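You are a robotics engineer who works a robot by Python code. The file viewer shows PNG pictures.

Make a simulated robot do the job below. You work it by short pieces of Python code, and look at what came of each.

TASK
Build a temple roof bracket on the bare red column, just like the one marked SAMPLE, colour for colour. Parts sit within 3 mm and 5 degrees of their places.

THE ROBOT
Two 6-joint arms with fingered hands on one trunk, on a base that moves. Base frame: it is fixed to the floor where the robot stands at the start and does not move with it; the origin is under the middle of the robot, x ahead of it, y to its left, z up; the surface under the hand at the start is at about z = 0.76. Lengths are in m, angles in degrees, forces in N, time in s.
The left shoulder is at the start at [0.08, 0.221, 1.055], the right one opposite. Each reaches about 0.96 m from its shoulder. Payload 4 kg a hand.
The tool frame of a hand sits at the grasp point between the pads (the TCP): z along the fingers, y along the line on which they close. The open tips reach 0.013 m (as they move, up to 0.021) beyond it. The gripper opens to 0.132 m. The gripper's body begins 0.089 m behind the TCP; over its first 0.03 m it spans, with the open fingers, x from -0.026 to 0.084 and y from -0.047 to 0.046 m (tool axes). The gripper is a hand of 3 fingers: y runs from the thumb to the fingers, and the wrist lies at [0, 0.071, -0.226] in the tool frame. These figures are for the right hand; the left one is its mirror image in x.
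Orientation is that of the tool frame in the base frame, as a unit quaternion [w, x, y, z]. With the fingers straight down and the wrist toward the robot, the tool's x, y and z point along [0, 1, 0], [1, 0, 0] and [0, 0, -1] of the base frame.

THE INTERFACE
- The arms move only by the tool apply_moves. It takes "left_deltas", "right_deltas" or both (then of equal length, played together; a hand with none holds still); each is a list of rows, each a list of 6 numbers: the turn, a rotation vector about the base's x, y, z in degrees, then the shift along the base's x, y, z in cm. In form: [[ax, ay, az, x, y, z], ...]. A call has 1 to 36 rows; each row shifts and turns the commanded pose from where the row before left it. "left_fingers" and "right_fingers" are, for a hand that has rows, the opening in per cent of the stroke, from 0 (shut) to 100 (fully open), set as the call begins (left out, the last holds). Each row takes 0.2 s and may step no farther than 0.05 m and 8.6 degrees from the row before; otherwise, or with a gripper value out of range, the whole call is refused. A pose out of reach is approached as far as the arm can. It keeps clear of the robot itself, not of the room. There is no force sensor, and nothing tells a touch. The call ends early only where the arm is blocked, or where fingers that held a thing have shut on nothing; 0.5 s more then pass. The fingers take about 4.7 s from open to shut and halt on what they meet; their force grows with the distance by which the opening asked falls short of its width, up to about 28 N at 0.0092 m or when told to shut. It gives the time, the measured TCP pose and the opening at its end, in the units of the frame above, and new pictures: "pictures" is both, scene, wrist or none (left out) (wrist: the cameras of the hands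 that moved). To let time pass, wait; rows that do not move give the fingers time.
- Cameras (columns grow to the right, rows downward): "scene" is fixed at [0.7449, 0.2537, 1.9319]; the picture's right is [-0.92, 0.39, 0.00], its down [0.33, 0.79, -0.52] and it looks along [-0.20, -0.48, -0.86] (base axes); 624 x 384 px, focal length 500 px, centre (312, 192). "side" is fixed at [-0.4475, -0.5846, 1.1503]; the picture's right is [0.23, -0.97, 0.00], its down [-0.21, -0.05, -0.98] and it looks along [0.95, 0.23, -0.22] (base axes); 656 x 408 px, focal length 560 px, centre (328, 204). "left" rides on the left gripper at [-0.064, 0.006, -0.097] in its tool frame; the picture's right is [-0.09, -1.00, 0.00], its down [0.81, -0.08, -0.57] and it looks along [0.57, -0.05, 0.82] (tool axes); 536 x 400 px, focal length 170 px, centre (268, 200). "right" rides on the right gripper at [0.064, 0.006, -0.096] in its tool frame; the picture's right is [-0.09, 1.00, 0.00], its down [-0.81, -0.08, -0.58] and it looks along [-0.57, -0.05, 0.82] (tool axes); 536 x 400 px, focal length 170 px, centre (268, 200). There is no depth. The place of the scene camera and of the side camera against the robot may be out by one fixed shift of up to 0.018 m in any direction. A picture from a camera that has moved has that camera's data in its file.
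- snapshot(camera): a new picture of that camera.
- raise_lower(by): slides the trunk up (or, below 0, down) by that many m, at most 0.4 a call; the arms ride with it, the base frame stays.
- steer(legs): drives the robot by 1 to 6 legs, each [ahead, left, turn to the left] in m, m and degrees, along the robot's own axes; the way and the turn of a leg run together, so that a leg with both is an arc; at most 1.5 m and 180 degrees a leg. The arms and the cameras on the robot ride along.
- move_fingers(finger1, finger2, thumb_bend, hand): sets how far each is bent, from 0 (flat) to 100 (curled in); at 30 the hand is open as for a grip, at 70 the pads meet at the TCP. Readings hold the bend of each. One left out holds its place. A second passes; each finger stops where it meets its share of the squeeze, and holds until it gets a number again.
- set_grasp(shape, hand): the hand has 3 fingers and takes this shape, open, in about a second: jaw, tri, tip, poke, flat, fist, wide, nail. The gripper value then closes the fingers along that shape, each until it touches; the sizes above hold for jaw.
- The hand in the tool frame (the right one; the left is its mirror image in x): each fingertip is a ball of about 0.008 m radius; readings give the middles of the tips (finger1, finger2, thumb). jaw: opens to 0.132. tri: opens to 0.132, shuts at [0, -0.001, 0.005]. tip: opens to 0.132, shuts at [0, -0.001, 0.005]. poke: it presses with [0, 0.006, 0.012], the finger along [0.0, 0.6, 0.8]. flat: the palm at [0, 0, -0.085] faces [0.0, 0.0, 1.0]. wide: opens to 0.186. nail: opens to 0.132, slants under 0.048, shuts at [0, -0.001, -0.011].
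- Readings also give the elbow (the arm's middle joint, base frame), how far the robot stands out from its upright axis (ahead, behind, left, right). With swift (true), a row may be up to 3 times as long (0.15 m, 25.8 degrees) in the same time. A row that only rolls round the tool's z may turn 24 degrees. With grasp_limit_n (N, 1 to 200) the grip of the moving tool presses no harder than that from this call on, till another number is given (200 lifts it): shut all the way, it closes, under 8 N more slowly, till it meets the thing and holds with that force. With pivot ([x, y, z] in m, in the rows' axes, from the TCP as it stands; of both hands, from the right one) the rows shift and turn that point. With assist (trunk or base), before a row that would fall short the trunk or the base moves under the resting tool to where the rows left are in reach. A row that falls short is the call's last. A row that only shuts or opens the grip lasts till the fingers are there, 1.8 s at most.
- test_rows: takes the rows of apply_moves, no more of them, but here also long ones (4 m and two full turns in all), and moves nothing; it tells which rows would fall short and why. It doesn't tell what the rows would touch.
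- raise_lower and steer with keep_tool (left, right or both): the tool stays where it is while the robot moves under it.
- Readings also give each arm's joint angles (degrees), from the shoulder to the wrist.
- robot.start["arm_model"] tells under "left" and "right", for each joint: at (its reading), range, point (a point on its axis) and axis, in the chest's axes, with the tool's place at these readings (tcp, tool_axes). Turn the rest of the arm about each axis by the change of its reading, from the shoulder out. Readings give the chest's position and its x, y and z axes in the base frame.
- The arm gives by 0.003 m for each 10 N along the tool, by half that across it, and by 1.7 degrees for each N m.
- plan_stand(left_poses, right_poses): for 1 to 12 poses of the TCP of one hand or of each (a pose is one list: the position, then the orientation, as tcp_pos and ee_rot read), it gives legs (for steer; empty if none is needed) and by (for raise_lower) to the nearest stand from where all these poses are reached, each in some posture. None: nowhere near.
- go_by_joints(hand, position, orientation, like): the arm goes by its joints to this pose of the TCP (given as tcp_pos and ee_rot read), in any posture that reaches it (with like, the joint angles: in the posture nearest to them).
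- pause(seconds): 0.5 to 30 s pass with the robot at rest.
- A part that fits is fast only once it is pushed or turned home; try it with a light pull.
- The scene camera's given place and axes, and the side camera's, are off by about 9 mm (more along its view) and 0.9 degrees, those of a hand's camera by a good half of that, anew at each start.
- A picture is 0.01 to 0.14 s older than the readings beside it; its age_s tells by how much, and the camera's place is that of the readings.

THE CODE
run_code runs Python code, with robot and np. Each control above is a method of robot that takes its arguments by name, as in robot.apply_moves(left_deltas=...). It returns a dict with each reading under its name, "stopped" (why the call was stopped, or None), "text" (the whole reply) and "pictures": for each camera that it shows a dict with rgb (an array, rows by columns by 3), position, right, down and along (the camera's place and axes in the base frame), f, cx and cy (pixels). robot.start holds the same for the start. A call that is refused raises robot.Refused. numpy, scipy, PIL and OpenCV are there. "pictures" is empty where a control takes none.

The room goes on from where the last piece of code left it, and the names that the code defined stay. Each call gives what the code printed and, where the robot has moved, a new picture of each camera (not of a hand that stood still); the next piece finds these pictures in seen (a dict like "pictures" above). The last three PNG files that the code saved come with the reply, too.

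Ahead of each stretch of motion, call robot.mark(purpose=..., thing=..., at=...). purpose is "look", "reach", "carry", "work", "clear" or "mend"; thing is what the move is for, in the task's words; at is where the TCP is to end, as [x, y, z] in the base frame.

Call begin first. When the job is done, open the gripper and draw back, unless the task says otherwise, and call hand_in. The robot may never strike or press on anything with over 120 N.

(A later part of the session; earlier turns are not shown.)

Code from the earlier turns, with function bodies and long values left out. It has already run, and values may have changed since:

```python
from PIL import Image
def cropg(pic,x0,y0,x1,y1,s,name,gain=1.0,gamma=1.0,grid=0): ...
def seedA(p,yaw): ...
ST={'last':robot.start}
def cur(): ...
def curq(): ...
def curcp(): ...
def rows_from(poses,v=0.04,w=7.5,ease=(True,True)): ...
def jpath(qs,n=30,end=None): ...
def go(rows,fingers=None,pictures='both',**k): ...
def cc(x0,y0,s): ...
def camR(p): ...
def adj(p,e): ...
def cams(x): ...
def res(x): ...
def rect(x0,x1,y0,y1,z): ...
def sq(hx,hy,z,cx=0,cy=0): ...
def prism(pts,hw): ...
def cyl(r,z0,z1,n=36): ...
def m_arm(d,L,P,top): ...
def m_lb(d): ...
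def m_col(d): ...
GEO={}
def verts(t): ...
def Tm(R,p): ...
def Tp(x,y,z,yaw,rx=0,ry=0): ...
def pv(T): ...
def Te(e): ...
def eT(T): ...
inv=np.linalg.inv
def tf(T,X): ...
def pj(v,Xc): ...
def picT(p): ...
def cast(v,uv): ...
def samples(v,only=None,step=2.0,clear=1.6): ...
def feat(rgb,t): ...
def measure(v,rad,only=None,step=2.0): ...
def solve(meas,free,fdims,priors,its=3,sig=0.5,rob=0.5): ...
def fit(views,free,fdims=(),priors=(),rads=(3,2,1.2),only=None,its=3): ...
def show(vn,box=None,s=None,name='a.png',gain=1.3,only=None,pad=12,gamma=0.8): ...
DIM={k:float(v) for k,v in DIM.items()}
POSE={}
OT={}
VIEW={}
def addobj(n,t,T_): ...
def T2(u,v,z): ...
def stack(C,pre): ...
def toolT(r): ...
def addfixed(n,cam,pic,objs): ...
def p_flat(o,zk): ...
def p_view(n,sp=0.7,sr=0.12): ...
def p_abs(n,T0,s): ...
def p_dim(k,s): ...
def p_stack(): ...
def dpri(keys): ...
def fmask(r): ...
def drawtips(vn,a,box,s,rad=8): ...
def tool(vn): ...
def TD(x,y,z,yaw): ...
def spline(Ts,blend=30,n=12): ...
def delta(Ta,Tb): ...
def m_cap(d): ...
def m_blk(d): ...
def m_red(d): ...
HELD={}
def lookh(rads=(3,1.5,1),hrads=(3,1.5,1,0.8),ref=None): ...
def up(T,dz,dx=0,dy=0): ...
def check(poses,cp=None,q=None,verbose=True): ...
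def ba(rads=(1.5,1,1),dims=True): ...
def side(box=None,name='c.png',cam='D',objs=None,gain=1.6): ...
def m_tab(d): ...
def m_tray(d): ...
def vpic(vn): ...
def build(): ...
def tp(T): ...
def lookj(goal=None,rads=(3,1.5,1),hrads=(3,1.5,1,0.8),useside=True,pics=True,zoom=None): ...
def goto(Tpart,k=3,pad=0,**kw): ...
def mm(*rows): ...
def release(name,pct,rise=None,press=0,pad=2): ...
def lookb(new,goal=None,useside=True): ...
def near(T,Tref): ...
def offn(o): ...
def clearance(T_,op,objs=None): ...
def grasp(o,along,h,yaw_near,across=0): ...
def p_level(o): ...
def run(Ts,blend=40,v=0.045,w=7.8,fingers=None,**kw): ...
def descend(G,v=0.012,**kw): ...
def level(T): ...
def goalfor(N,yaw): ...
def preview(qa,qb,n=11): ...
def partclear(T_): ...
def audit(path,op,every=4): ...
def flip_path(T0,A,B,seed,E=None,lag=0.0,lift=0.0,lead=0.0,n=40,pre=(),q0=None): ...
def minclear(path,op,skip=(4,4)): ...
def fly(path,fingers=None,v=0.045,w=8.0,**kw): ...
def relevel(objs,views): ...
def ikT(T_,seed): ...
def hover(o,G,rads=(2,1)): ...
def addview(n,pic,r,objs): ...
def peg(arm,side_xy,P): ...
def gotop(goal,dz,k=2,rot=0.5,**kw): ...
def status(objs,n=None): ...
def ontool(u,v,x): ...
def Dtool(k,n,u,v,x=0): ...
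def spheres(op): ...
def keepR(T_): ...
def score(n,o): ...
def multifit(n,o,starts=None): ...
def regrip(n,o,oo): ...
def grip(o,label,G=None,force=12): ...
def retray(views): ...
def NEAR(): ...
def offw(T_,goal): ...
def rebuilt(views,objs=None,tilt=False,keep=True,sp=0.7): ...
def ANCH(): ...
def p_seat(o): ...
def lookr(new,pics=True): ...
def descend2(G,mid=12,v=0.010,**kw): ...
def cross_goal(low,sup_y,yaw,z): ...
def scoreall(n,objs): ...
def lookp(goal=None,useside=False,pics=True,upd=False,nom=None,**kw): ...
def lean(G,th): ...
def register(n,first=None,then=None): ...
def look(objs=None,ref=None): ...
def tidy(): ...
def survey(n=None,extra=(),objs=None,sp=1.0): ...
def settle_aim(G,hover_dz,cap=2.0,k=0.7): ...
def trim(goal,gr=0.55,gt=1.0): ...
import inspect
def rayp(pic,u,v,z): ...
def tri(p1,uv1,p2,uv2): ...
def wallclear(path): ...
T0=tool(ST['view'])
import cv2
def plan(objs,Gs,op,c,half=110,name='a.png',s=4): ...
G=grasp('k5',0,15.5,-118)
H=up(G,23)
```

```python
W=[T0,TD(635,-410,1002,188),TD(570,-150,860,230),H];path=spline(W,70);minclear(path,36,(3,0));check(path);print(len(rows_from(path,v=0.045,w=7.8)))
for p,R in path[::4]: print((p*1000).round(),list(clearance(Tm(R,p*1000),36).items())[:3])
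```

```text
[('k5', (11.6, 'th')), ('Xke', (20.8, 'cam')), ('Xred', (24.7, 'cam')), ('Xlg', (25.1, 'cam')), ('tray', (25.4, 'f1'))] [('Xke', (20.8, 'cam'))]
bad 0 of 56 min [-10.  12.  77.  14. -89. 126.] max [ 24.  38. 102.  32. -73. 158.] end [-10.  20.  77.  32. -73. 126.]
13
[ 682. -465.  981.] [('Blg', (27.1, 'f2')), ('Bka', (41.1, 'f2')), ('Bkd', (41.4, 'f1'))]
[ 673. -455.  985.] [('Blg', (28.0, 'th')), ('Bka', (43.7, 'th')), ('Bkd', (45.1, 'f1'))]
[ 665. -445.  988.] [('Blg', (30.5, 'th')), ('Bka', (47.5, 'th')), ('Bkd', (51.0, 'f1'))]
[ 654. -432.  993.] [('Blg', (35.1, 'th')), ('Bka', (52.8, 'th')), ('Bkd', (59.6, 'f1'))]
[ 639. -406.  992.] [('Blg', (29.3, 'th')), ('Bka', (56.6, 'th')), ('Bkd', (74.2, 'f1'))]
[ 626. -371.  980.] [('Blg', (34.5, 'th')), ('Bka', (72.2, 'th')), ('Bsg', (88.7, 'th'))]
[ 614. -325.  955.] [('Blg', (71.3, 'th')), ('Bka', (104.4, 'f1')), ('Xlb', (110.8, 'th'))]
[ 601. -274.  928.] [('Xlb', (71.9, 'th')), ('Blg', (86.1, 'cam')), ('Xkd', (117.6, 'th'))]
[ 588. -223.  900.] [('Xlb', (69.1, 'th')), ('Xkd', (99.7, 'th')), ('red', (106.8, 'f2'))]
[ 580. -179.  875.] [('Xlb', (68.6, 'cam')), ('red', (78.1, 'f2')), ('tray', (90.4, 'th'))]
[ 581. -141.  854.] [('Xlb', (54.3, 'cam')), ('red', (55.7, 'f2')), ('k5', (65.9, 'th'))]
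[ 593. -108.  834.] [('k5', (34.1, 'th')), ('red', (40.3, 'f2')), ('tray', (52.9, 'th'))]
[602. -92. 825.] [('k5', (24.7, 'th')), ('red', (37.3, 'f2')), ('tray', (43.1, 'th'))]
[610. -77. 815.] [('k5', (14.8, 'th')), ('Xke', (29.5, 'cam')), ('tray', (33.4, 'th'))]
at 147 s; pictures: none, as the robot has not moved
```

```python
H=up(G@Tp(-4,0,0,0),24)
W=[T0,TD(635,-410,1002,188),TD(578,-135,860,232),H]
robot.mark(purpose='reach',thing='white block',at=list(G[:3,3]/1000))
run(W,blend=70,fingers=28.5);G=hover('k5',G)
```

```text
bad 0 of 56 min [-11.  14.  78.  14. -89. 126.] max [ 24.  38. 101.  32. -73. 158.] end [-11.  20.  78.  32. -73. 126.]
13 every row is in reach
#82 t 151.1 stopped None tcp [0.6102, -0.0612, 0.8064] rot [0.0, 0.97, -0.244, -0.001] open 0.0369 q [-11.0, 19.5, 0.0, 78.4, 31.5, -72.7, 126.4] chest [0.0034, 0.0012, 1.3648] ['scene', 'right']
H82 reg [0.72, 0.72, 0.72, 0.72, 0.74, 0.71, 0.72, 0.73] tool [ 609.83  -61.34  806.73 -117.94   -0.1    -0.16] vs reading [-0.26  0.3  -0.33 -0.13  0.02 -0.3 ]
part update [ 0.03  0.02  0.01 -0.   -0.    0.48]
tool in grasp frame [ -8.09  -0.61 -21.59  -0.16  -0.1    0.42] [[0.0122, 0.027, 0.0049], [-0.0123, 0.0278, 0.0047], [-0.0001, -0.0271, 0.0047]]
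at 151 s; pictures: scene, right, side, a.png
```

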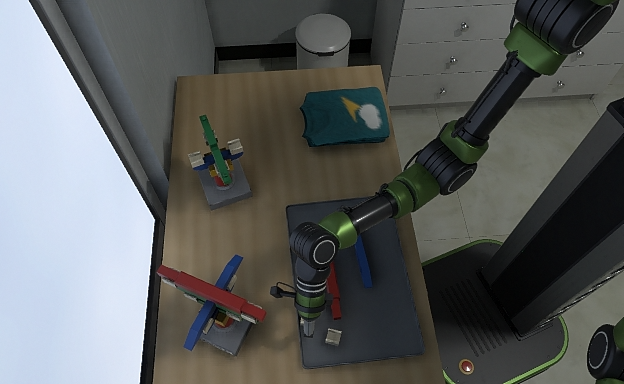

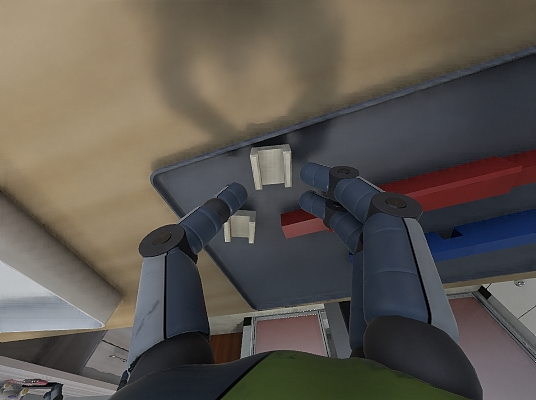

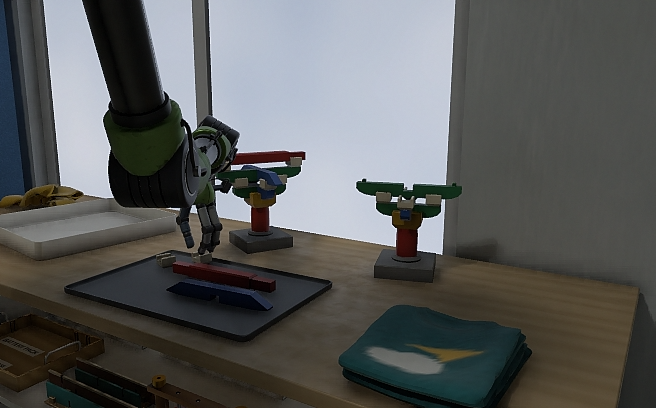

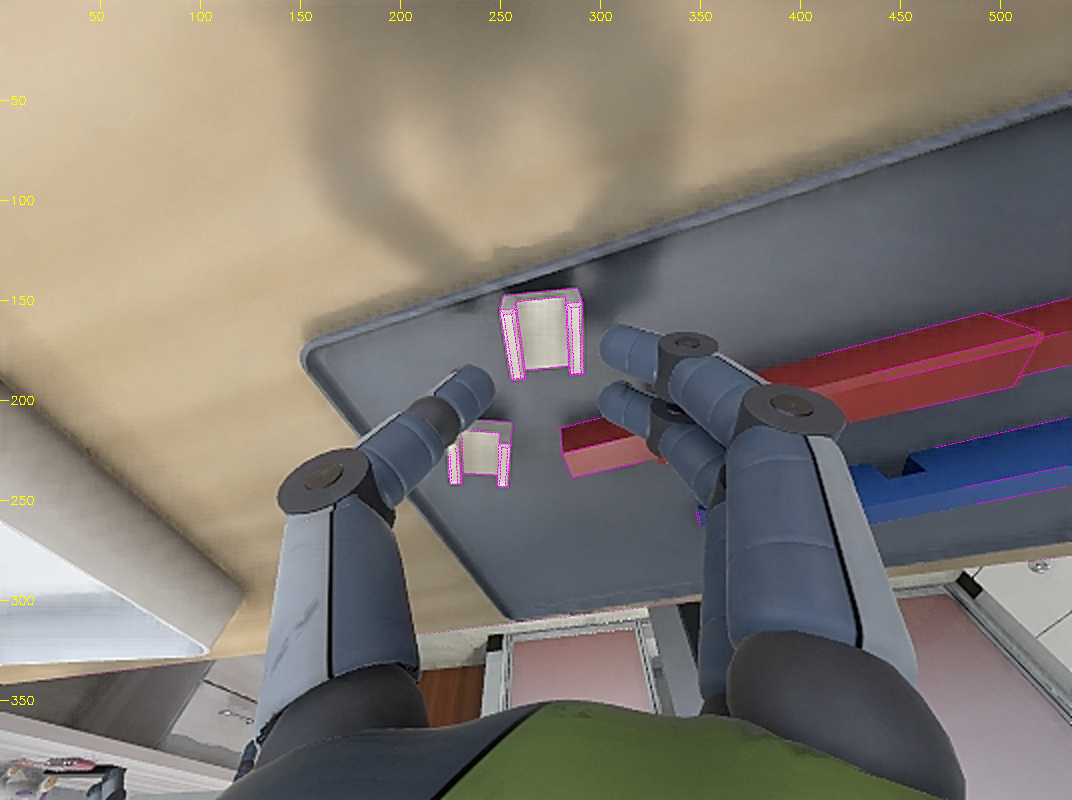

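```python
descend2(settle_aim(G,25));n=look();print(eT(inv(G)@tool(n)).round(2),clearance(tool(n),36.9));show(n,(150,60,400,300),4,name='a.png');
```

```text
#83 t 152.4 stopped None tcp [0.6174, -0.0647, 0.7863] rot [0.001, 0.971, -0.239, -0.001] open 0.0369 q [-10.4, 20.5, 0.0, 73.6, 32.6, -70.0, 123.4] chest [0.0035, 0.0012, 1.3648] ['scene', 'right']
H83 reg [0.68, 0.67, 0.67, 0.68, 0.68, 0.6, 0.67, 0.68] tool [ 615.62  -65.18  786.34 -117.38   -0.12   -0.25] vs reading [-1.35  1.25 -0.04 -0.11 -0.04 -0.28]
[-1.18  0.11 -1.21 -0.25 -0.12 -0.14] {'k5': (3.9, 'th'), 'tray': (9.3, 'f1'), 'tab': (13.2, 'f1'), 'Xlg': (25.5, 'cam'), 'red': (26.9, 'f2')}
at 152 s; pictures: scene, right, side, a.png
```

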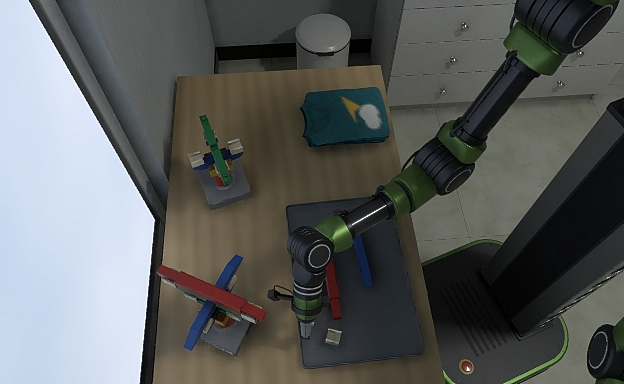

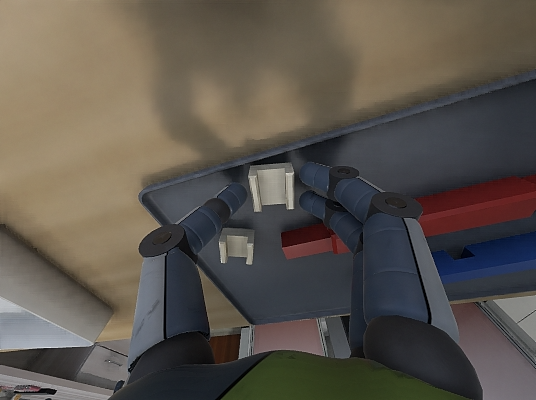

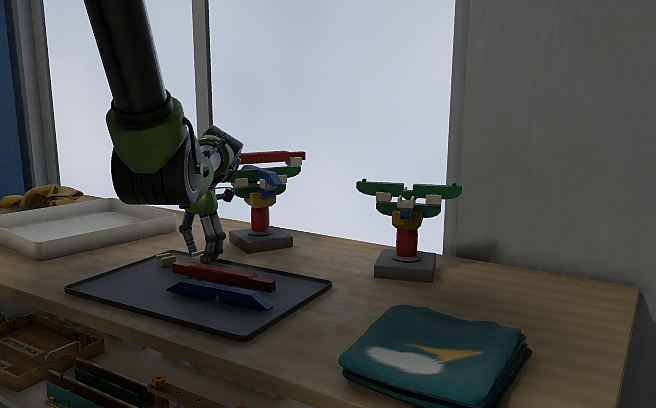

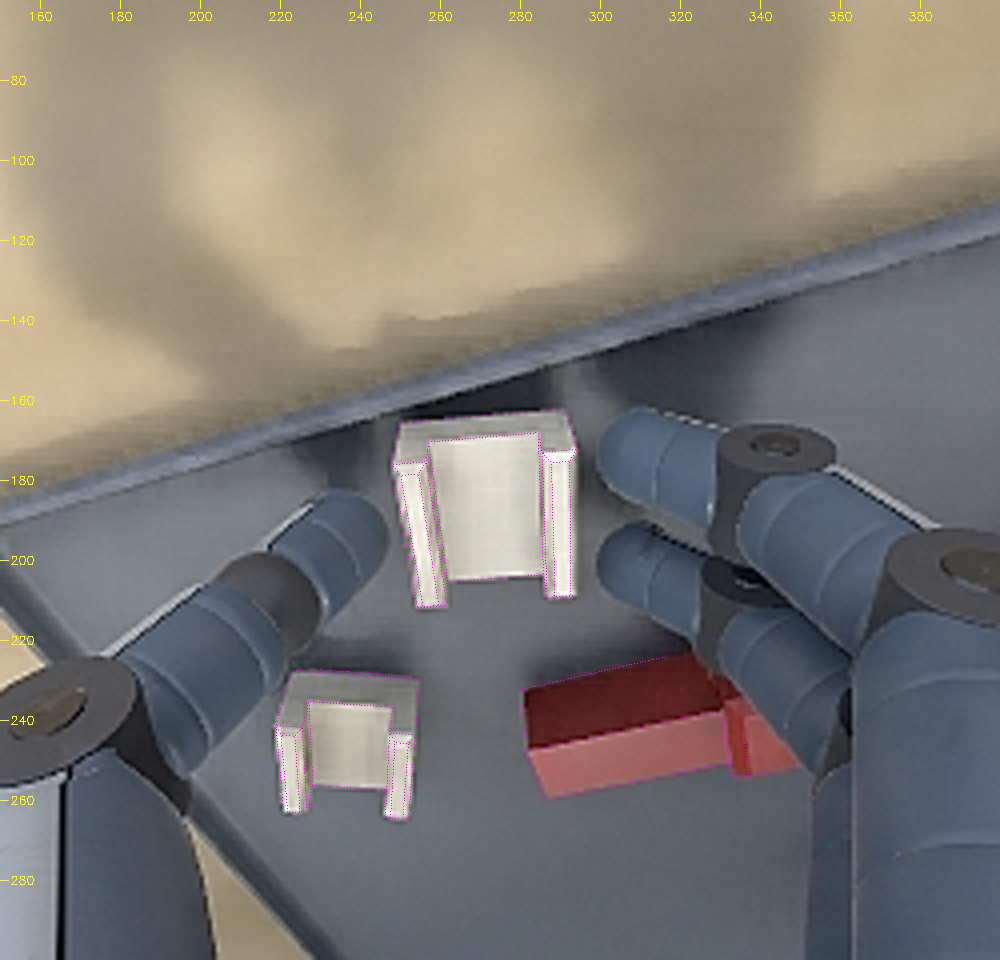

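```python
G2=tool(n)@Tp(0.8,0,1.3,0);n=grip('k5','white block',G2,force=9)
```

```text
#84 t 153.4 stopped None tcp [0.6174, -0.0664, 0.7841] rot [0.001, 0.971, -0.239, -0.001] open 0.0273 q [-10.3, 20.7, 0.0, 72.9, 32.7, -69.7, 123.0] chest [0.0034, 0.0012, 1.3648] ['scene', 'right']
[[0.0119, 0.0219, 0.0048], [-0.012, 0.0219, 0.0051], [0.0008, -0.022, 0.0045]]
H84 reg [0.64, 0.64, 0.64, 0.64, 0.65, 0.64, 0.64, 0.64] tool [ 616.92  -66.1   783.96 -117.42   -0.17   -0.25] vs reading [-0.57 -0.04  0.14 -0.12 -0.08 -0.24]
scores [0.83, 0.83, 0.83, 0.83, 0.69, 0.83, 0.83]
moved [ 0.33 -0.29 -0.35  0.36 -0.06 -0.3 ] sd [0.22 0.27 0.3  0.72 0.42 0.29] {('H84', 'k5@84'): (132, 0.11)} tcp in part [ 0.1  0.1 19.4]
at 153 s; pictures: scene, right, side, a.png
```

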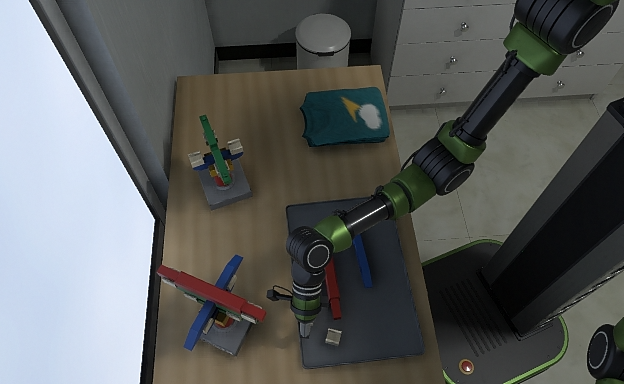

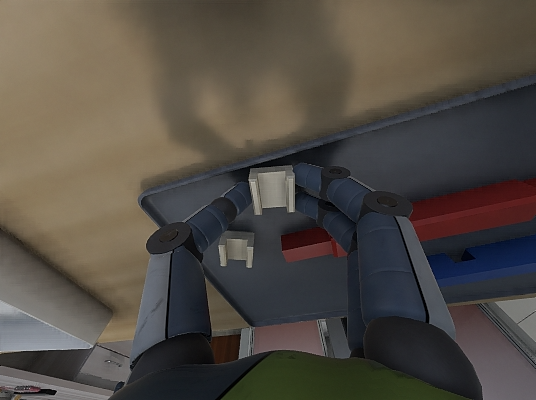

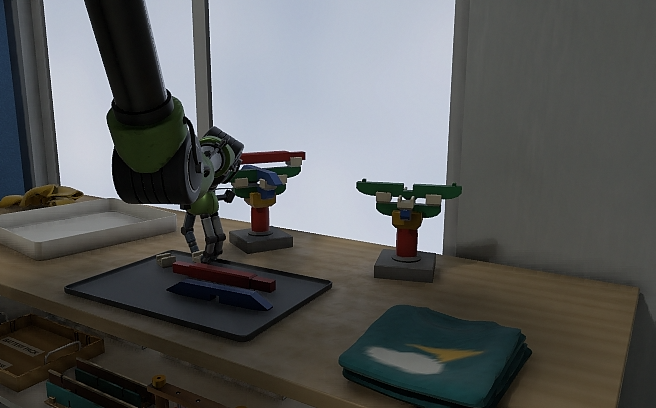

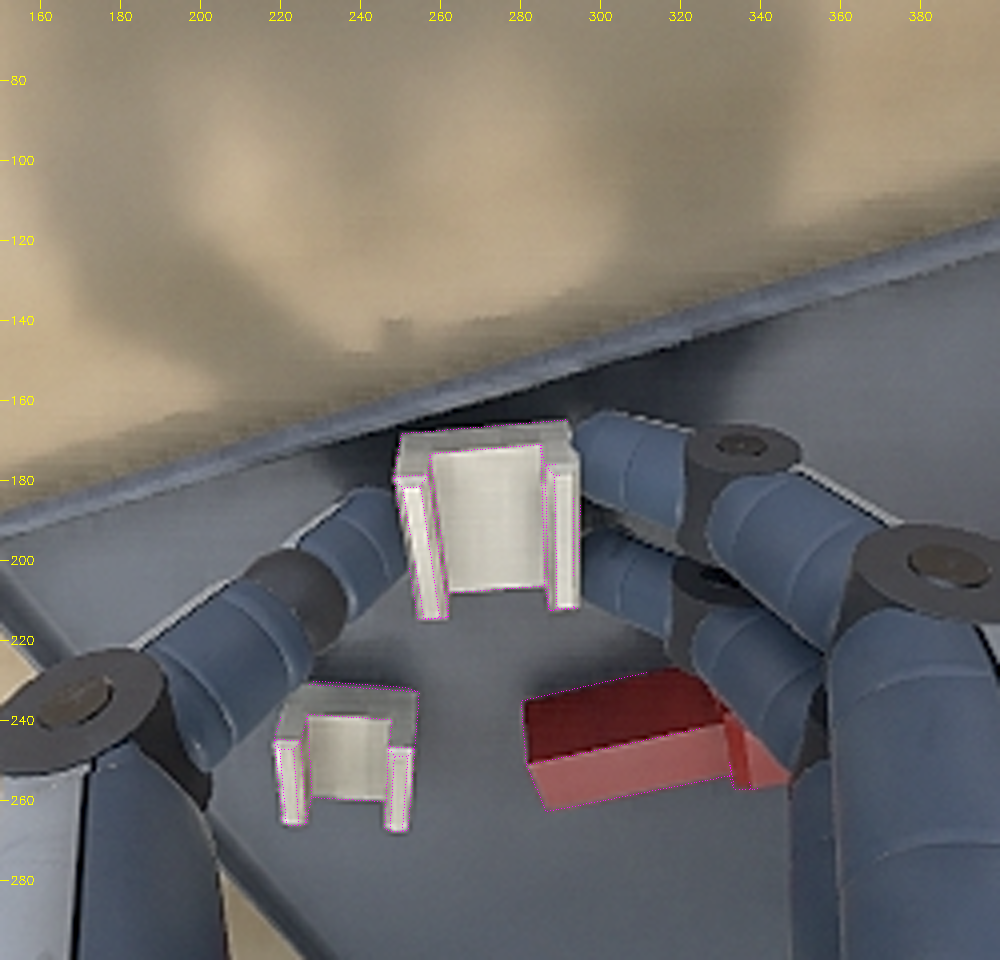

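```python
print([j['range'] for j in robot.start['arm_model']['right']['joints']] if 'joints' in robot.start['arm_model']['right'] else robot.start['arm_model']['right'].keys())
for s in (1,-1):
    goal=goalfor(peg('Blg',(0,s),DIM['gP']),180);Gp=goal@inv(HELD['T']);print(tp(Gp).round(1),[ikT(up(Gp,dz),[28,38,70,18,-75,155]) for dz in (0,20,45)],clearance(Gp,28))
T0=tool(ST['view'])
W=[T0,up(T0,22,-10,3),TD(570,-150,880,228),TD(610,-430,1010,188),up(Gp,42,-12,15),up(Gp,15)];path=spline(W,[0,12,70,70,25,0]);minclear(path,28,(12,12));check(path);print(len(rows_from(path,v=0.045,w=7.8)))
for p,R in path[::6]: print((p*1000).round(),list(clearance(Tm(R,p*1000),28).items())[:2],partclear(Tm(R,p*1000)))
```

```text
dict_keys(['at', 'range', 'point', 'axis', 'slides', 'tcp', 'tool_axes'])
[ 681.5 -401.7  964.6  179.8   -0.2   -0.6] [(array([ 19.,  33.,  83.,  12., -79., 163.]), True), (array([ 19.,  35.,  84.,  12., -81., 164.]), True), (array([ 19.,  36.,  86.,  12., -85., 164.]), True)] {'Blg': (11.9, 'f1'), 'Bka': (27.6, 'f1'), 'Bsg': (49.2, 'f1'), 'Bkd': (64.4, 'f1'), 'Bkc': (75.8, 'th')}
[ 679.6 -581.6  964.6  179.8   -0.2   -0.6] [(array([ 34.,  47.,  58.,  22., -72., 145.]), True), (array([ 34.,  48.,  60.,  22., -75., 146.]), True), (array([ 34.,  49.,  62.,  21., -78., 148.]), True)] {'Blg': (11.9, 'f1'), 'Bkb': (26.7, 'f2'), 'Bsg': (48.2, 'f2'), 'Bkd': (62.7, 'f2'), 'Bkc': (72.1, 'th')}
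[('tray', (13.2, 'part')), ('tab', (23.9, 'f1')), ('Blg', (23.9, 'part')), ('red', (26.7, 'f2')), ('Xke', (28.6, 'cam'))] [('Xke', (28.6, 'cam'))]
bad 0 of 100 min [-11.  13.  59.  20. -92. 123.] max [ 34.  48. 105.  33. -70. 154.] end [ 34.  48.  59.  22. -74. 146.]
16
[617. -66. 784.] [('tray', (6.8, 'f1')), ('tab', (10.8, 'f1'))] ('tray', 0.2)
[614. -65. 790.] [('tray', (12.3, 'f1')), ('tab', (16.9, 'f1'))] ('tray', 6.3)
[611. -64. 797.] [('tray', (19.4, 'f1')), ('tab', (23.9, 'f1'))] ('tray', 13.2)
[606. -67. 808.] [('red', (26.9, 'f2')), ('tray', (29.8, 'f1'))] ('tray', 23.2)
[601. -78. 819.] [('red', (31.0, 'f2')), ('Xke', (38.7, 'cam'))] ('red', 31.1)
[592. -97. 835.] [('red', (39.6, 'f2')), ('Xke', (55.7, 'cam'))] ('red', 40.1)
[ 580. -132.  863.] [('Xlb', (59.8, 'cam')), ('red', (63.6, 'f2'))] ('red', 59.3)
[ 577. -191.  898.] [('Xlb', (91.7, 'cam')), ('red', (100.4, 'f2'))] ('red', 96.5)
[ 587. -269.  935.] [('Xlb', (84.9, 'th')), ('Blg', (99.6, 'cam'))] ('Xlb', 125.3)
[ 599. -353.  974.] [('Blg', (62.1, 'th')), ('Bka', (94.7, 'th'))] ('Blg', 61.2)
[ 613. -425. 1001.] [('Blg', (54.7, 'th')), ('Bka', (67.1, 'th'))] ('Blg', 59.0)
[ 637. -494. 1008.] [('Blg', (52.3, 'th')), ('Bkd', (67.5, 'f1'))] ('Blg', 49.2)
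[ 648. -521. 1008.] [('Blg', (49.9, 'th')), ('Bkd', (66.9, 'f2'))] ('Blg', 44.5)
[ 660. -548. 1007.] [('Blg', (49.1, 'th')), ('Bkb', (66.4, 'th'))] ('Blg', 40.4)
[ 669. -567. 1001.] [('Blg', (38.4, 'th')), ('Bkb', (60.8, 'th'))] ('Blg', 29.7)
[ 675. -575.  991.] [('Blg', (28.7, 'th')), ('Bkb', (51.4, 'f2'))] ('Blg', 19.1)
[ 678. -580.  983.] [('Blg', (23.9, 'th')), ('Bkb', (44.2, 'f2'))] ('Blg', 12.8)
at 153 s; pictures: none, as the robot has not moved
```

```python
print(robot.start['arm_model']['right']['range'])
robot.mark(purpose='carry',thing='white block',at=list(Gp[:3,3]/1000))
run(W,blend=[0,12,70,70,25,0]);n=lookp(goal,upd=True);goal=goalfor(peg('Blg',(0,-1),DIM['gP']),180);print('to peg',offw(POSE[HELD['obj']],goal))
```

```text
[[-107.0, 107.0], [-66.0, 124.0], [0.0, 0.0], [2.0, 147.0], [-164.0, 164.0], [-115.0, 115.0], [-172.0, 172.0]]
bad 0 of 100 min [-11.  13.  59.  20. -92. 123.] max [ 34.  48. 105.  33. -70. 154.] end [ 34.  48.  59.  22. -74. 146.]
16 every row is in reach
#85 t 158.0 stopped None tcp [0.6829, -0.5824, 0.9801] rot [0.001, -0.705, 0.709, 0.002] open 0.027 q [34.4, 47.7, 0.0, 59.9, 22.2, -74.1, 146.2] chest [0.0034, 0.0005, 1.3649] ['scene', 'right']
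slip in hand [ 0.01 -0.38  0.55  0.24 -0.05  0.15] sd [0.28 0.35 0.36 0.94 0.56 0.36] 
H85 reg [0.68, 0.68, 0.68, 0.68, 0.68, 0.68, 0.68, 0.68] tool [ 681.77 -582.14  981.33  179.84   -0.17   -0.18] vs reading [-0.26  1.13 -1.23 -0.1   0.07 -0.16]
   Bcap off nominal [-0.14 -0.17  0.02  0.01 -0.01 -0.3 ] change [-0.02  0.19  0.01  0.11] sd [0.28 0.2  0.58]
   Bsg off nominal [-0.24 -0.41 -0.02  0.01 -0.01  0.14] change [-0.01 -0.06  0.    0.13] sd [0.26 0.29 1.14]
   Bkb off nominal [-0.27 -0.23 -0.01  0.01 -0.01 -0.37] change [-0.01 -0.09 -0.01  0.63] sd [0.28 0.29 1.34]
   Bka off nominal [-0.87 -0.58 -0.01  0.01 -0.01  1.79] change [-0.06 -0.    0.    0.53] sd [0.25 0.2  0.86]
   Bsb off nominal [ 0.33 -0.38 -0.01  0.01 -0.01 -0.27] change [-0.02  0.04  0.01  0.08] sd [0.3  0.19 0.33]
   Bkc off nominal [ 0.26 -0.85  0.01  0.01 -0.01  0.49] change [-0.    0.05  0.02 -0.1 ] sd [0.19 0.2  0.73]
   Bkd off nominal [ 0.4   0.11 -0.03  0.01 -0.   -0.39] change [-0.03 -0.09 -0.01 -0.17] sd [0.26 0.22 0.99]
   Blg off nominal [-0.18  1.03 -0.1   0.   -0.    0.01] change [-0.02  0.05  0.01 -0.01] sd [0.14 0.13 0.06]
  scores {'Bcap': 0.82, 'Bsg': 0.0, 'Bkb': 0.0, 'Bka': 0.53, 'Bsb': 0.85, 'Bkc': 0.68, 'Bkd': 0.53, 'Blg': 0.74}
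part - goal (base axes) [ 1.93 -0.77 17.19 -0.09 -0.67  0.2 ] score 0.63
to peg [ 2.01 -0.46 17.2  -0.09 -0.67  0.21]
at 158 s; pictures: scene, right, side, a.png, b.png
```

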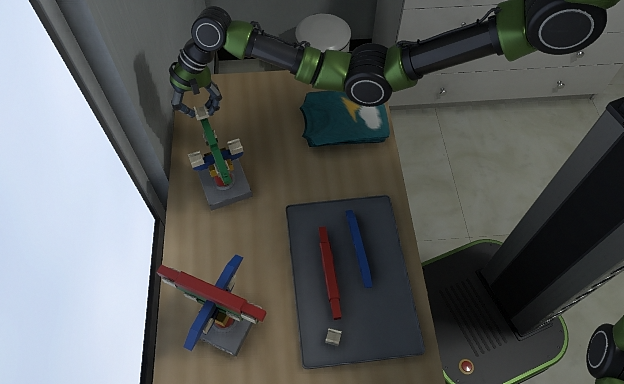

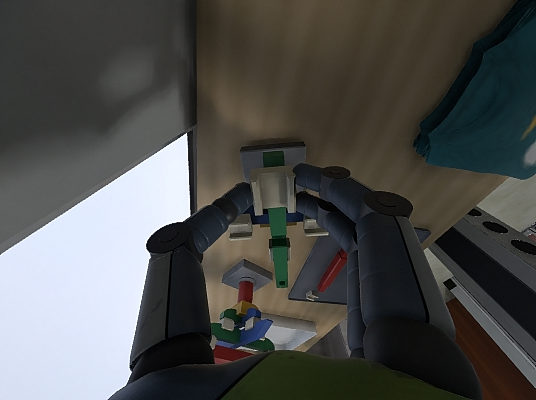

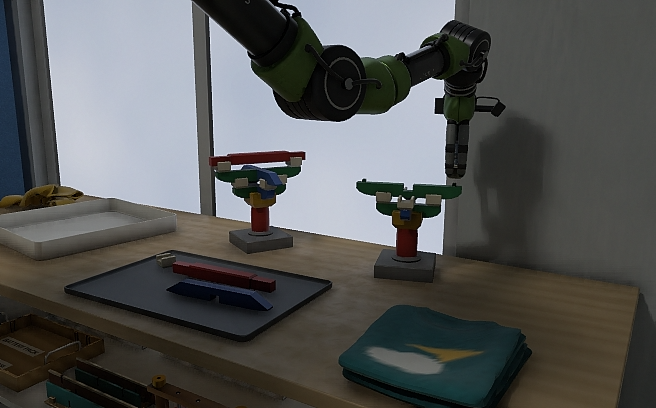

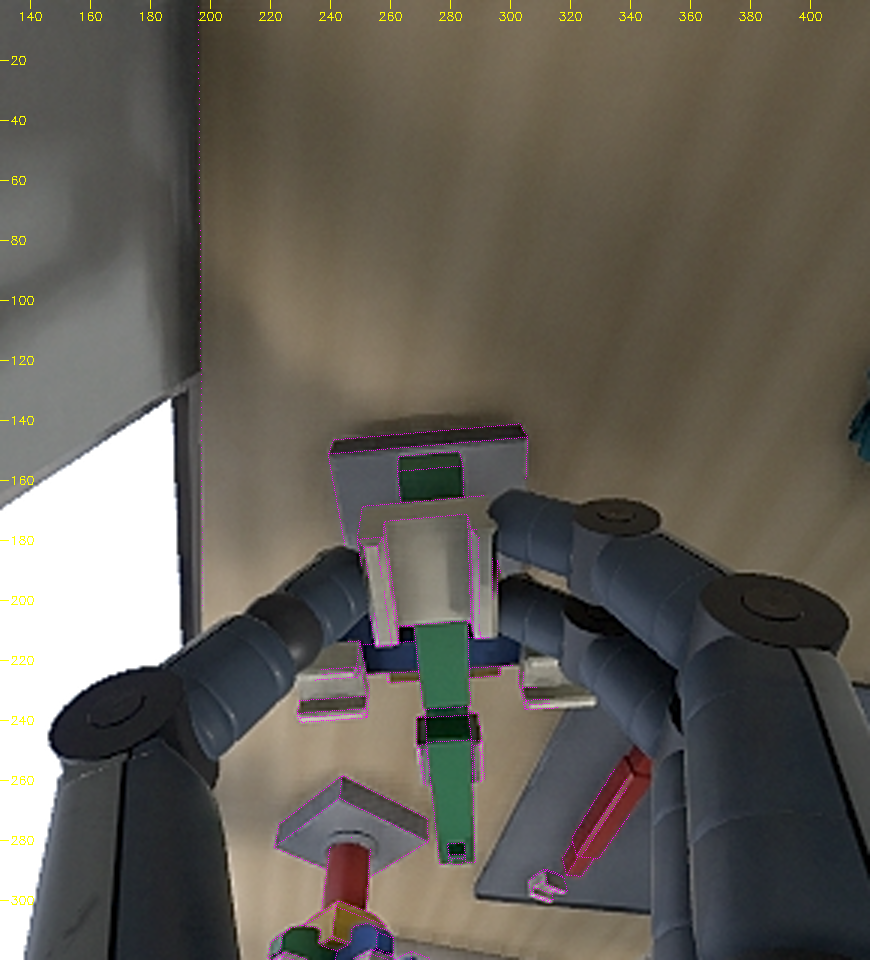

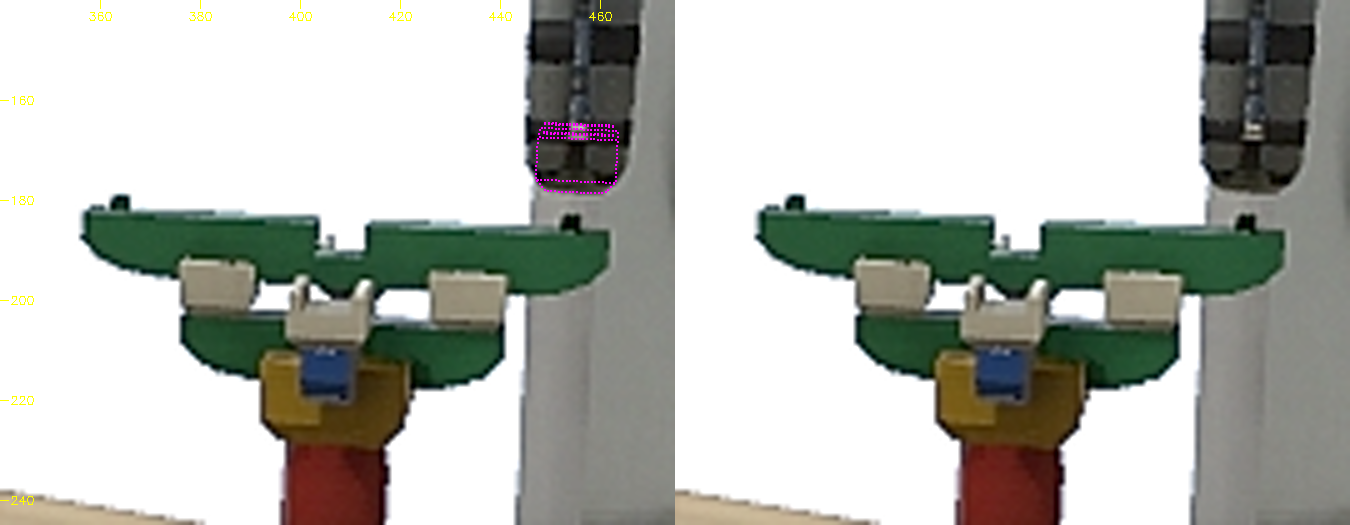

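```python
go(mm((-0.7,0.1,-3.7),(-0.6,0.1,-3.7)));n=lookp(goal);status(['Blg'])
```

```text
#86 t 158.8 stopped None tcp [0.6811, -0.5832, 0.975] rot [0.001, -0.705, 0.709, 0.002] open 0.0269 q [34.5, 47.2, 0.0, 59.8, 22.4, -73.6, 145.9] chest [0.0034, 0.0005, 1.3649] ['scene', 'right']
slip in hand [-0.06  0.4  -0.27 -0.19  0.1  -0.06] sd [0.27 0.36 0.36 0.96 0.51 0.38] 
H86 reg [0.71, 0.71, 0.71, 0.71, 0.71, 0.71, 0.71, 0.71] tool [ 680.42 -582.45  975.19  179.8    -0.21   -0.17] vs reading [-0.75  0.68 -0.19 -0.09  0.04 -0.12]
part - goal (base axes) [ 1.11 -0.47 10.89  0.02 -0.5   0.12] score 0.65
   Blg moved [ 0.03  0.12 -0.11  0.16  0.02 -0.02]
at 159 s; pictures: scene, right, side, a.png, b.png
```

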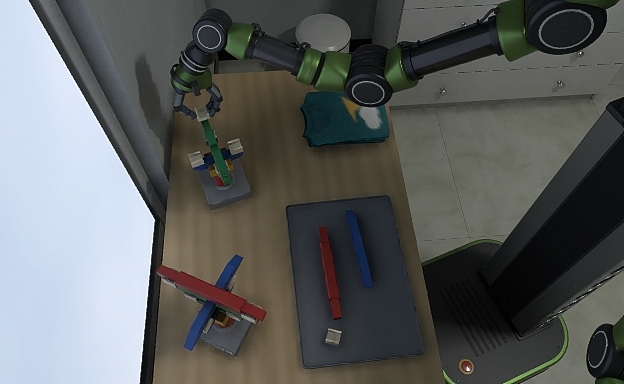

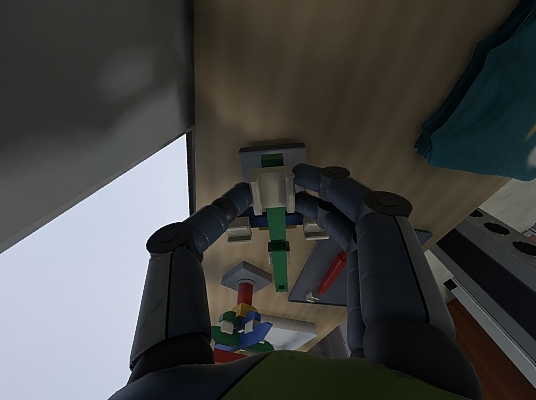

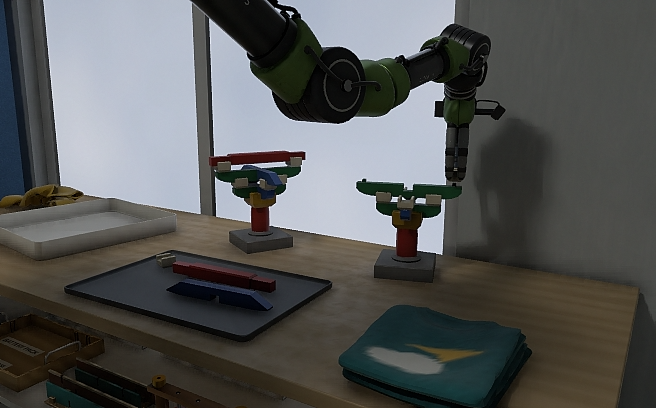

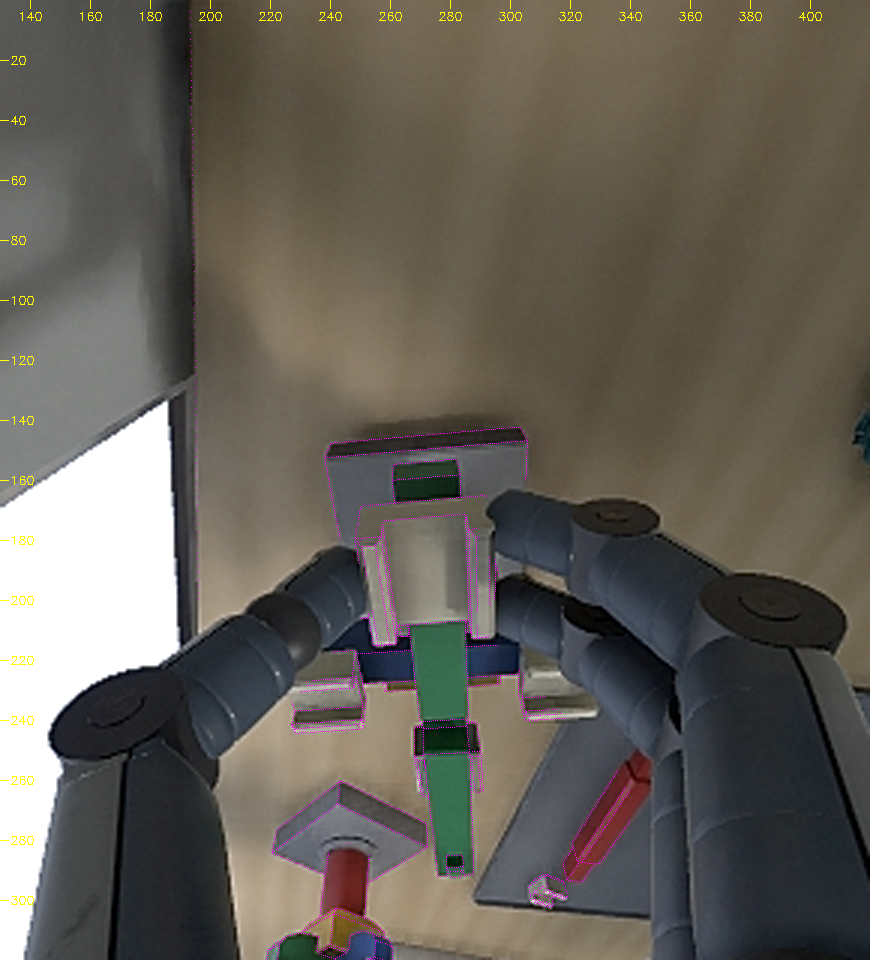

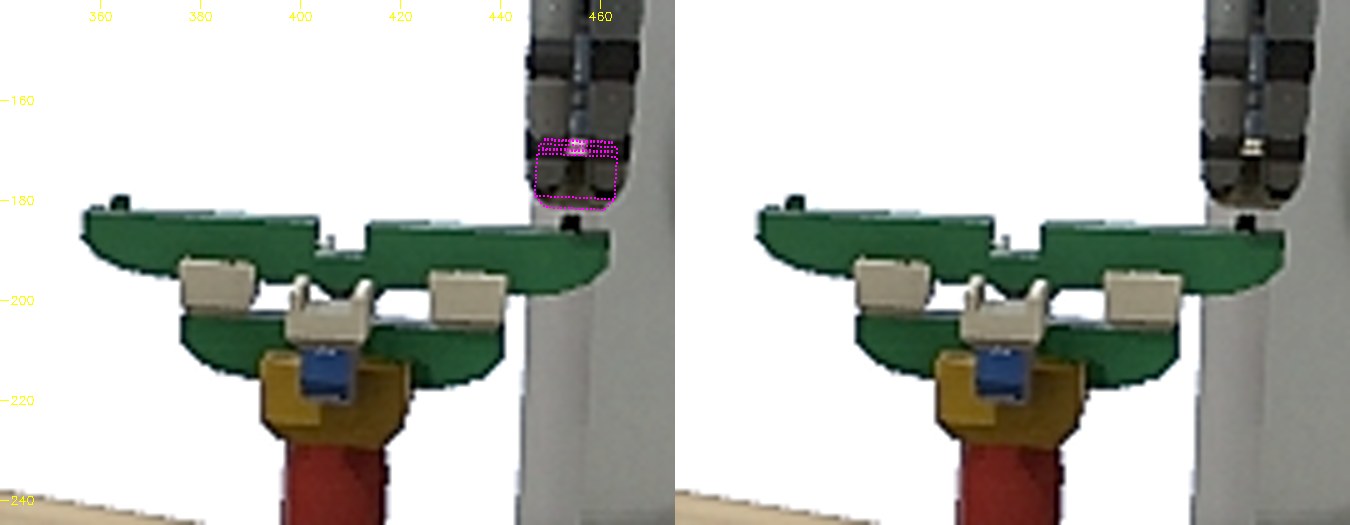

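```python
go(mm((-0.75,0.2,-3.2)));n=lookp(goal);status(['Blg'])
Image.fromarray(np.hstack([show(n,(225,135,325,250),7,None),cropg(VIEW[n],225,135,325,250,7,None,1.6,0.8)])).save('a.png')
```

```text
#87 t 159.4 stopped None tcp [0.6799, -0.5832, 0.9719] rot [0.001, -0.706, 0.708, 0.002] open 0.0269 q [34.4, 47.2, 0.0, 59.3, 22.4, -73.0, 145.7] chest [0.0035, 0.0005, 1.3649] ['scene', 'right']
slip in hand [-0.    0.01 -0.02  0.07 -0.04 -0.03] sd [0.27 0.38 0.36 1.   0.52 0.41] 
H87 reg [0.72, 0.72, 0.72, 0.72, 0.72, 0.72, 0.72, 0.72] tool [ 680.76 -582.38  971.11  179.82   -0.21   -0.17] vs reading [-0.82 -0.86  0.8  -0.09  0.03  0.02]
part - goal (base axes) [ 1.46 -0.4   6.79 -0.02 -0.57  0.1 ] score 0.63
   Blg moved [ 0.05  0.34 -0.01  0.5  -0.   -0.01]
at 159 s; pictures: scene, right, side, b.png, a.png
```

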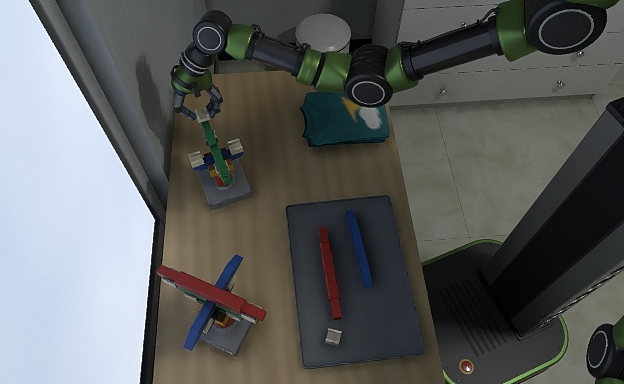

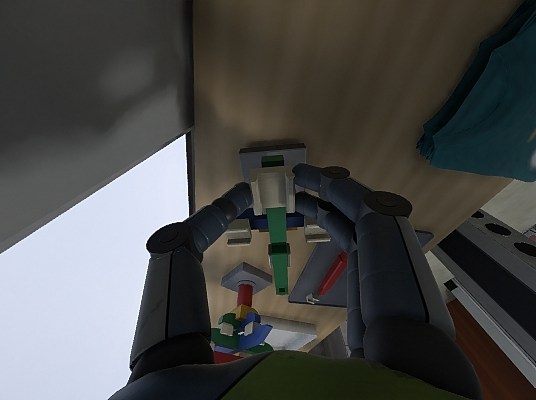

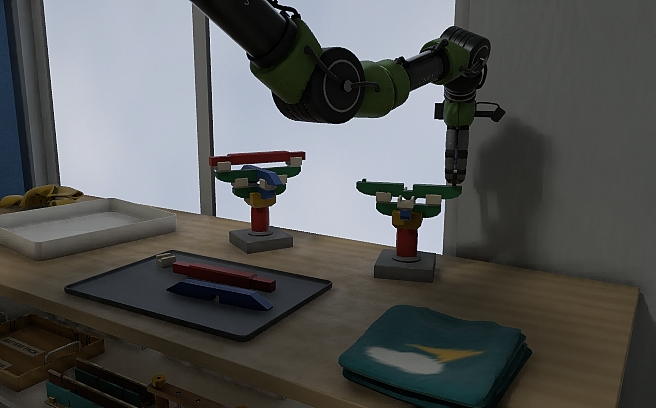

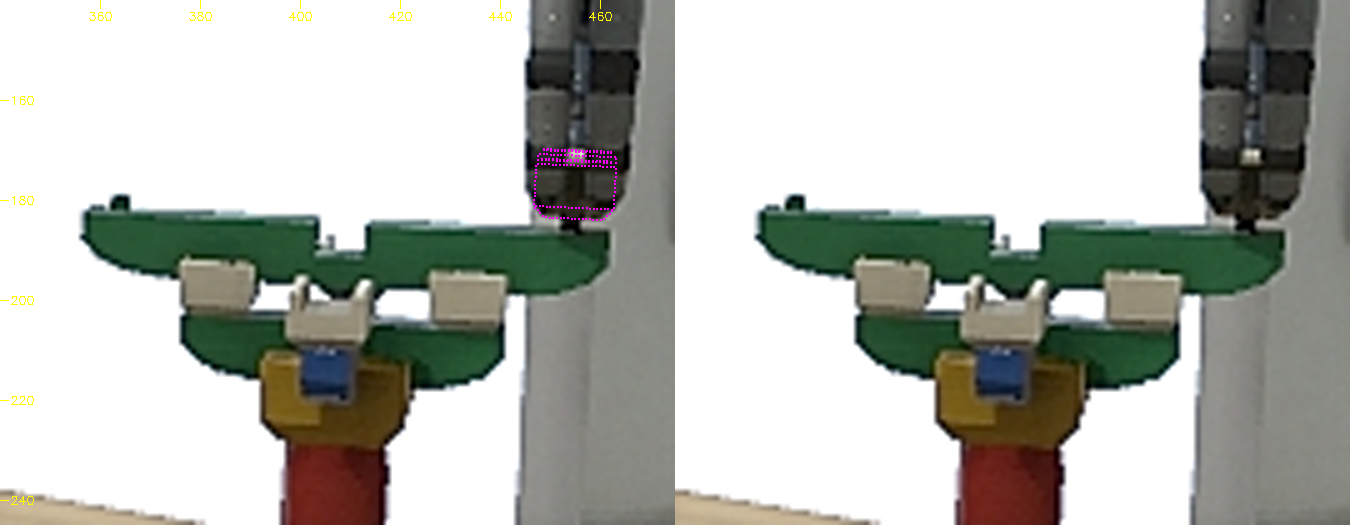

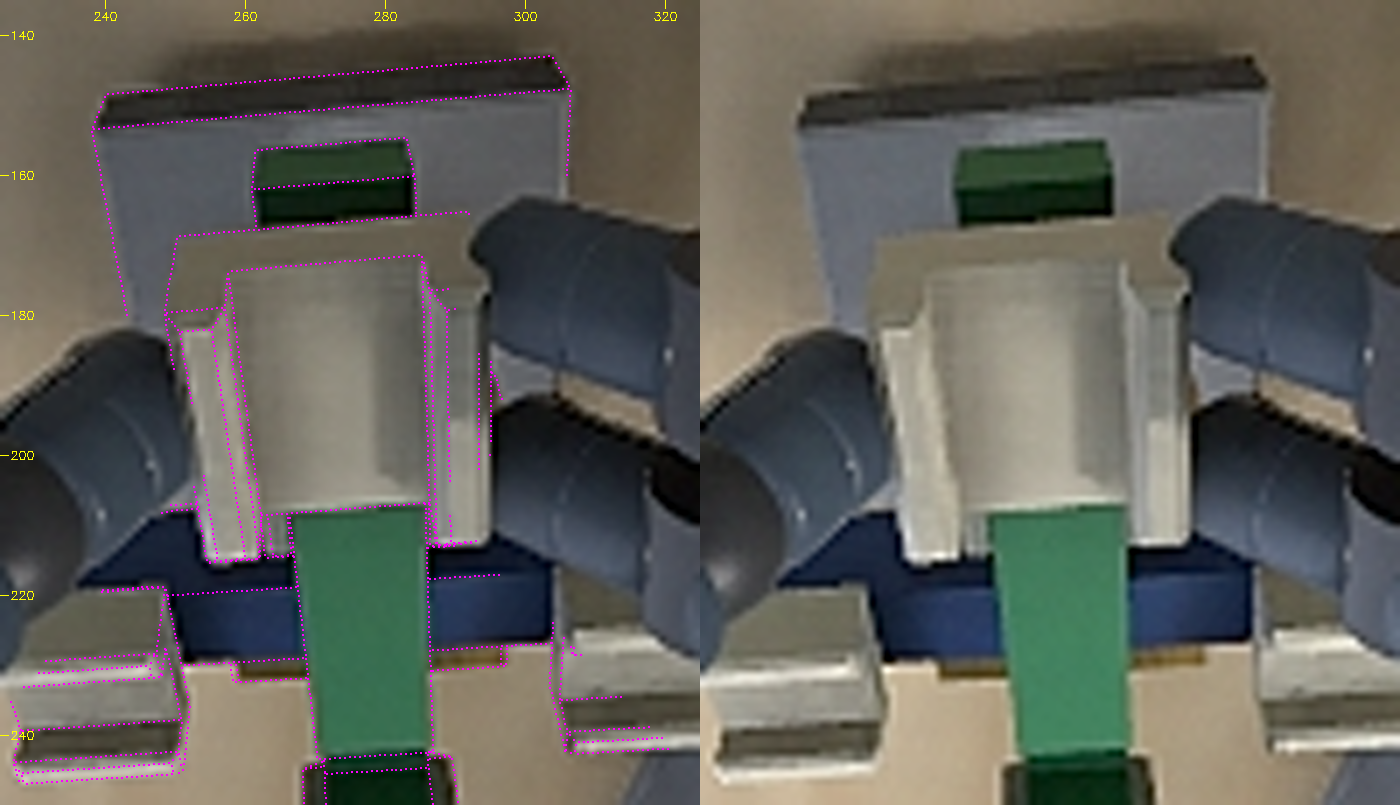

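```python
go(mm((-1.0,0.15,0.0)));n=lookp(goal,pics=False);status(['Blg'])
```

```text
#88 t 159.9 stopped None tcp [0.6785, -0.583, 0.97] rot [0.001, -0.705, 0.709, 0.002] open 0.0269 q [34.5, 46.8, 0.0, 59.8, 22.5, -73.3, 145.7] chest [0.0034, 0.0006, 1.3649] ['scene', 'right']
slip in hand [-0.04  0.01 -0.04  0.05  0.09  0.12] sd [0.27 0.35 0.36 0.95 0.52 0.37] 
H88 reg [0.73, 0.73, 0.73, 0.73, 0.73, 0.73, 0.73, 0.73] tool [ 678.9  -582.41  970.79  179.8    -0.21   -0.17] vs reading [-0.59 -0.39 -0.79 -0.09  0.04 -0.12]
part - goal (base axes) [-0.39 -0.39  6.42  0.07 -0.62  0.2 ] score 0.65
   Blg moved [ 0.03  0.39 -0.01  0.47 -0.   -0.03]
at 160 s; pictures: scene, side
```

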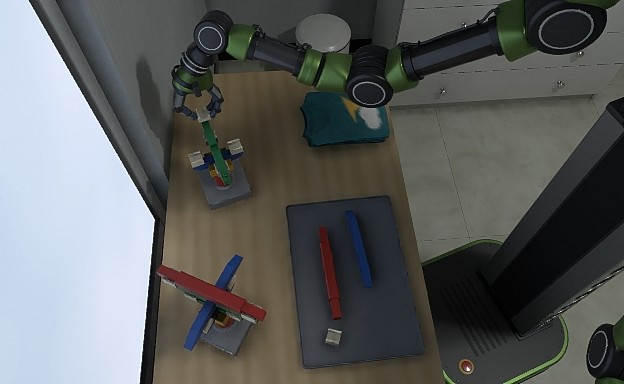

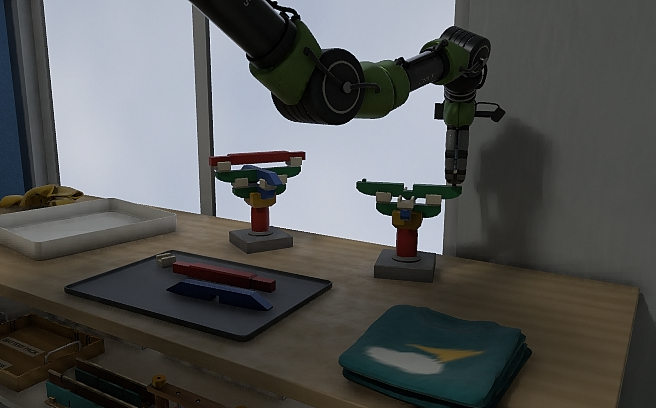

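```python
go(mm((0.1,0,-2.6)));n=lookp(goal,pics=False);status(['Blg'])
```

```text
#89 t 160.6 stopped None tcp [0.6781, -0.5816, 0.9664] rot [0.001, -0.706, 0.708, 0.002] open 0.0269 q [34.6, 46.6, 0.0, 59.8, 22.5, -73.0, 145.5] chest [0.0034, 0.0005, 1.3649] ['scene', 'right']
slip in hand [ 0.07 -0.12  0.11 -0.4  -0.06  0.07] sd [0.26 0.34 0.35 0.92 0.5  0.38] 
H89 reg [0.66, 0.66, 0.66, 0.66, 0.66, 0.66, 0.66, 0.66] tool [ 677.88 -582.2   967.52  179.82   -0.21   -0.18] vs reading [ 0.59  0.22 -1.12 -0.09  0.03  0.01]
part - goal (base axes) [-1.53 -0.24  3.26  0.01 -0.21  0.31] score 0.65
   Blg moved [ 0.1   0.34 -0.1   0.39 -0.02 -0.62]
at 161 s; pictures: scene, right, side
```

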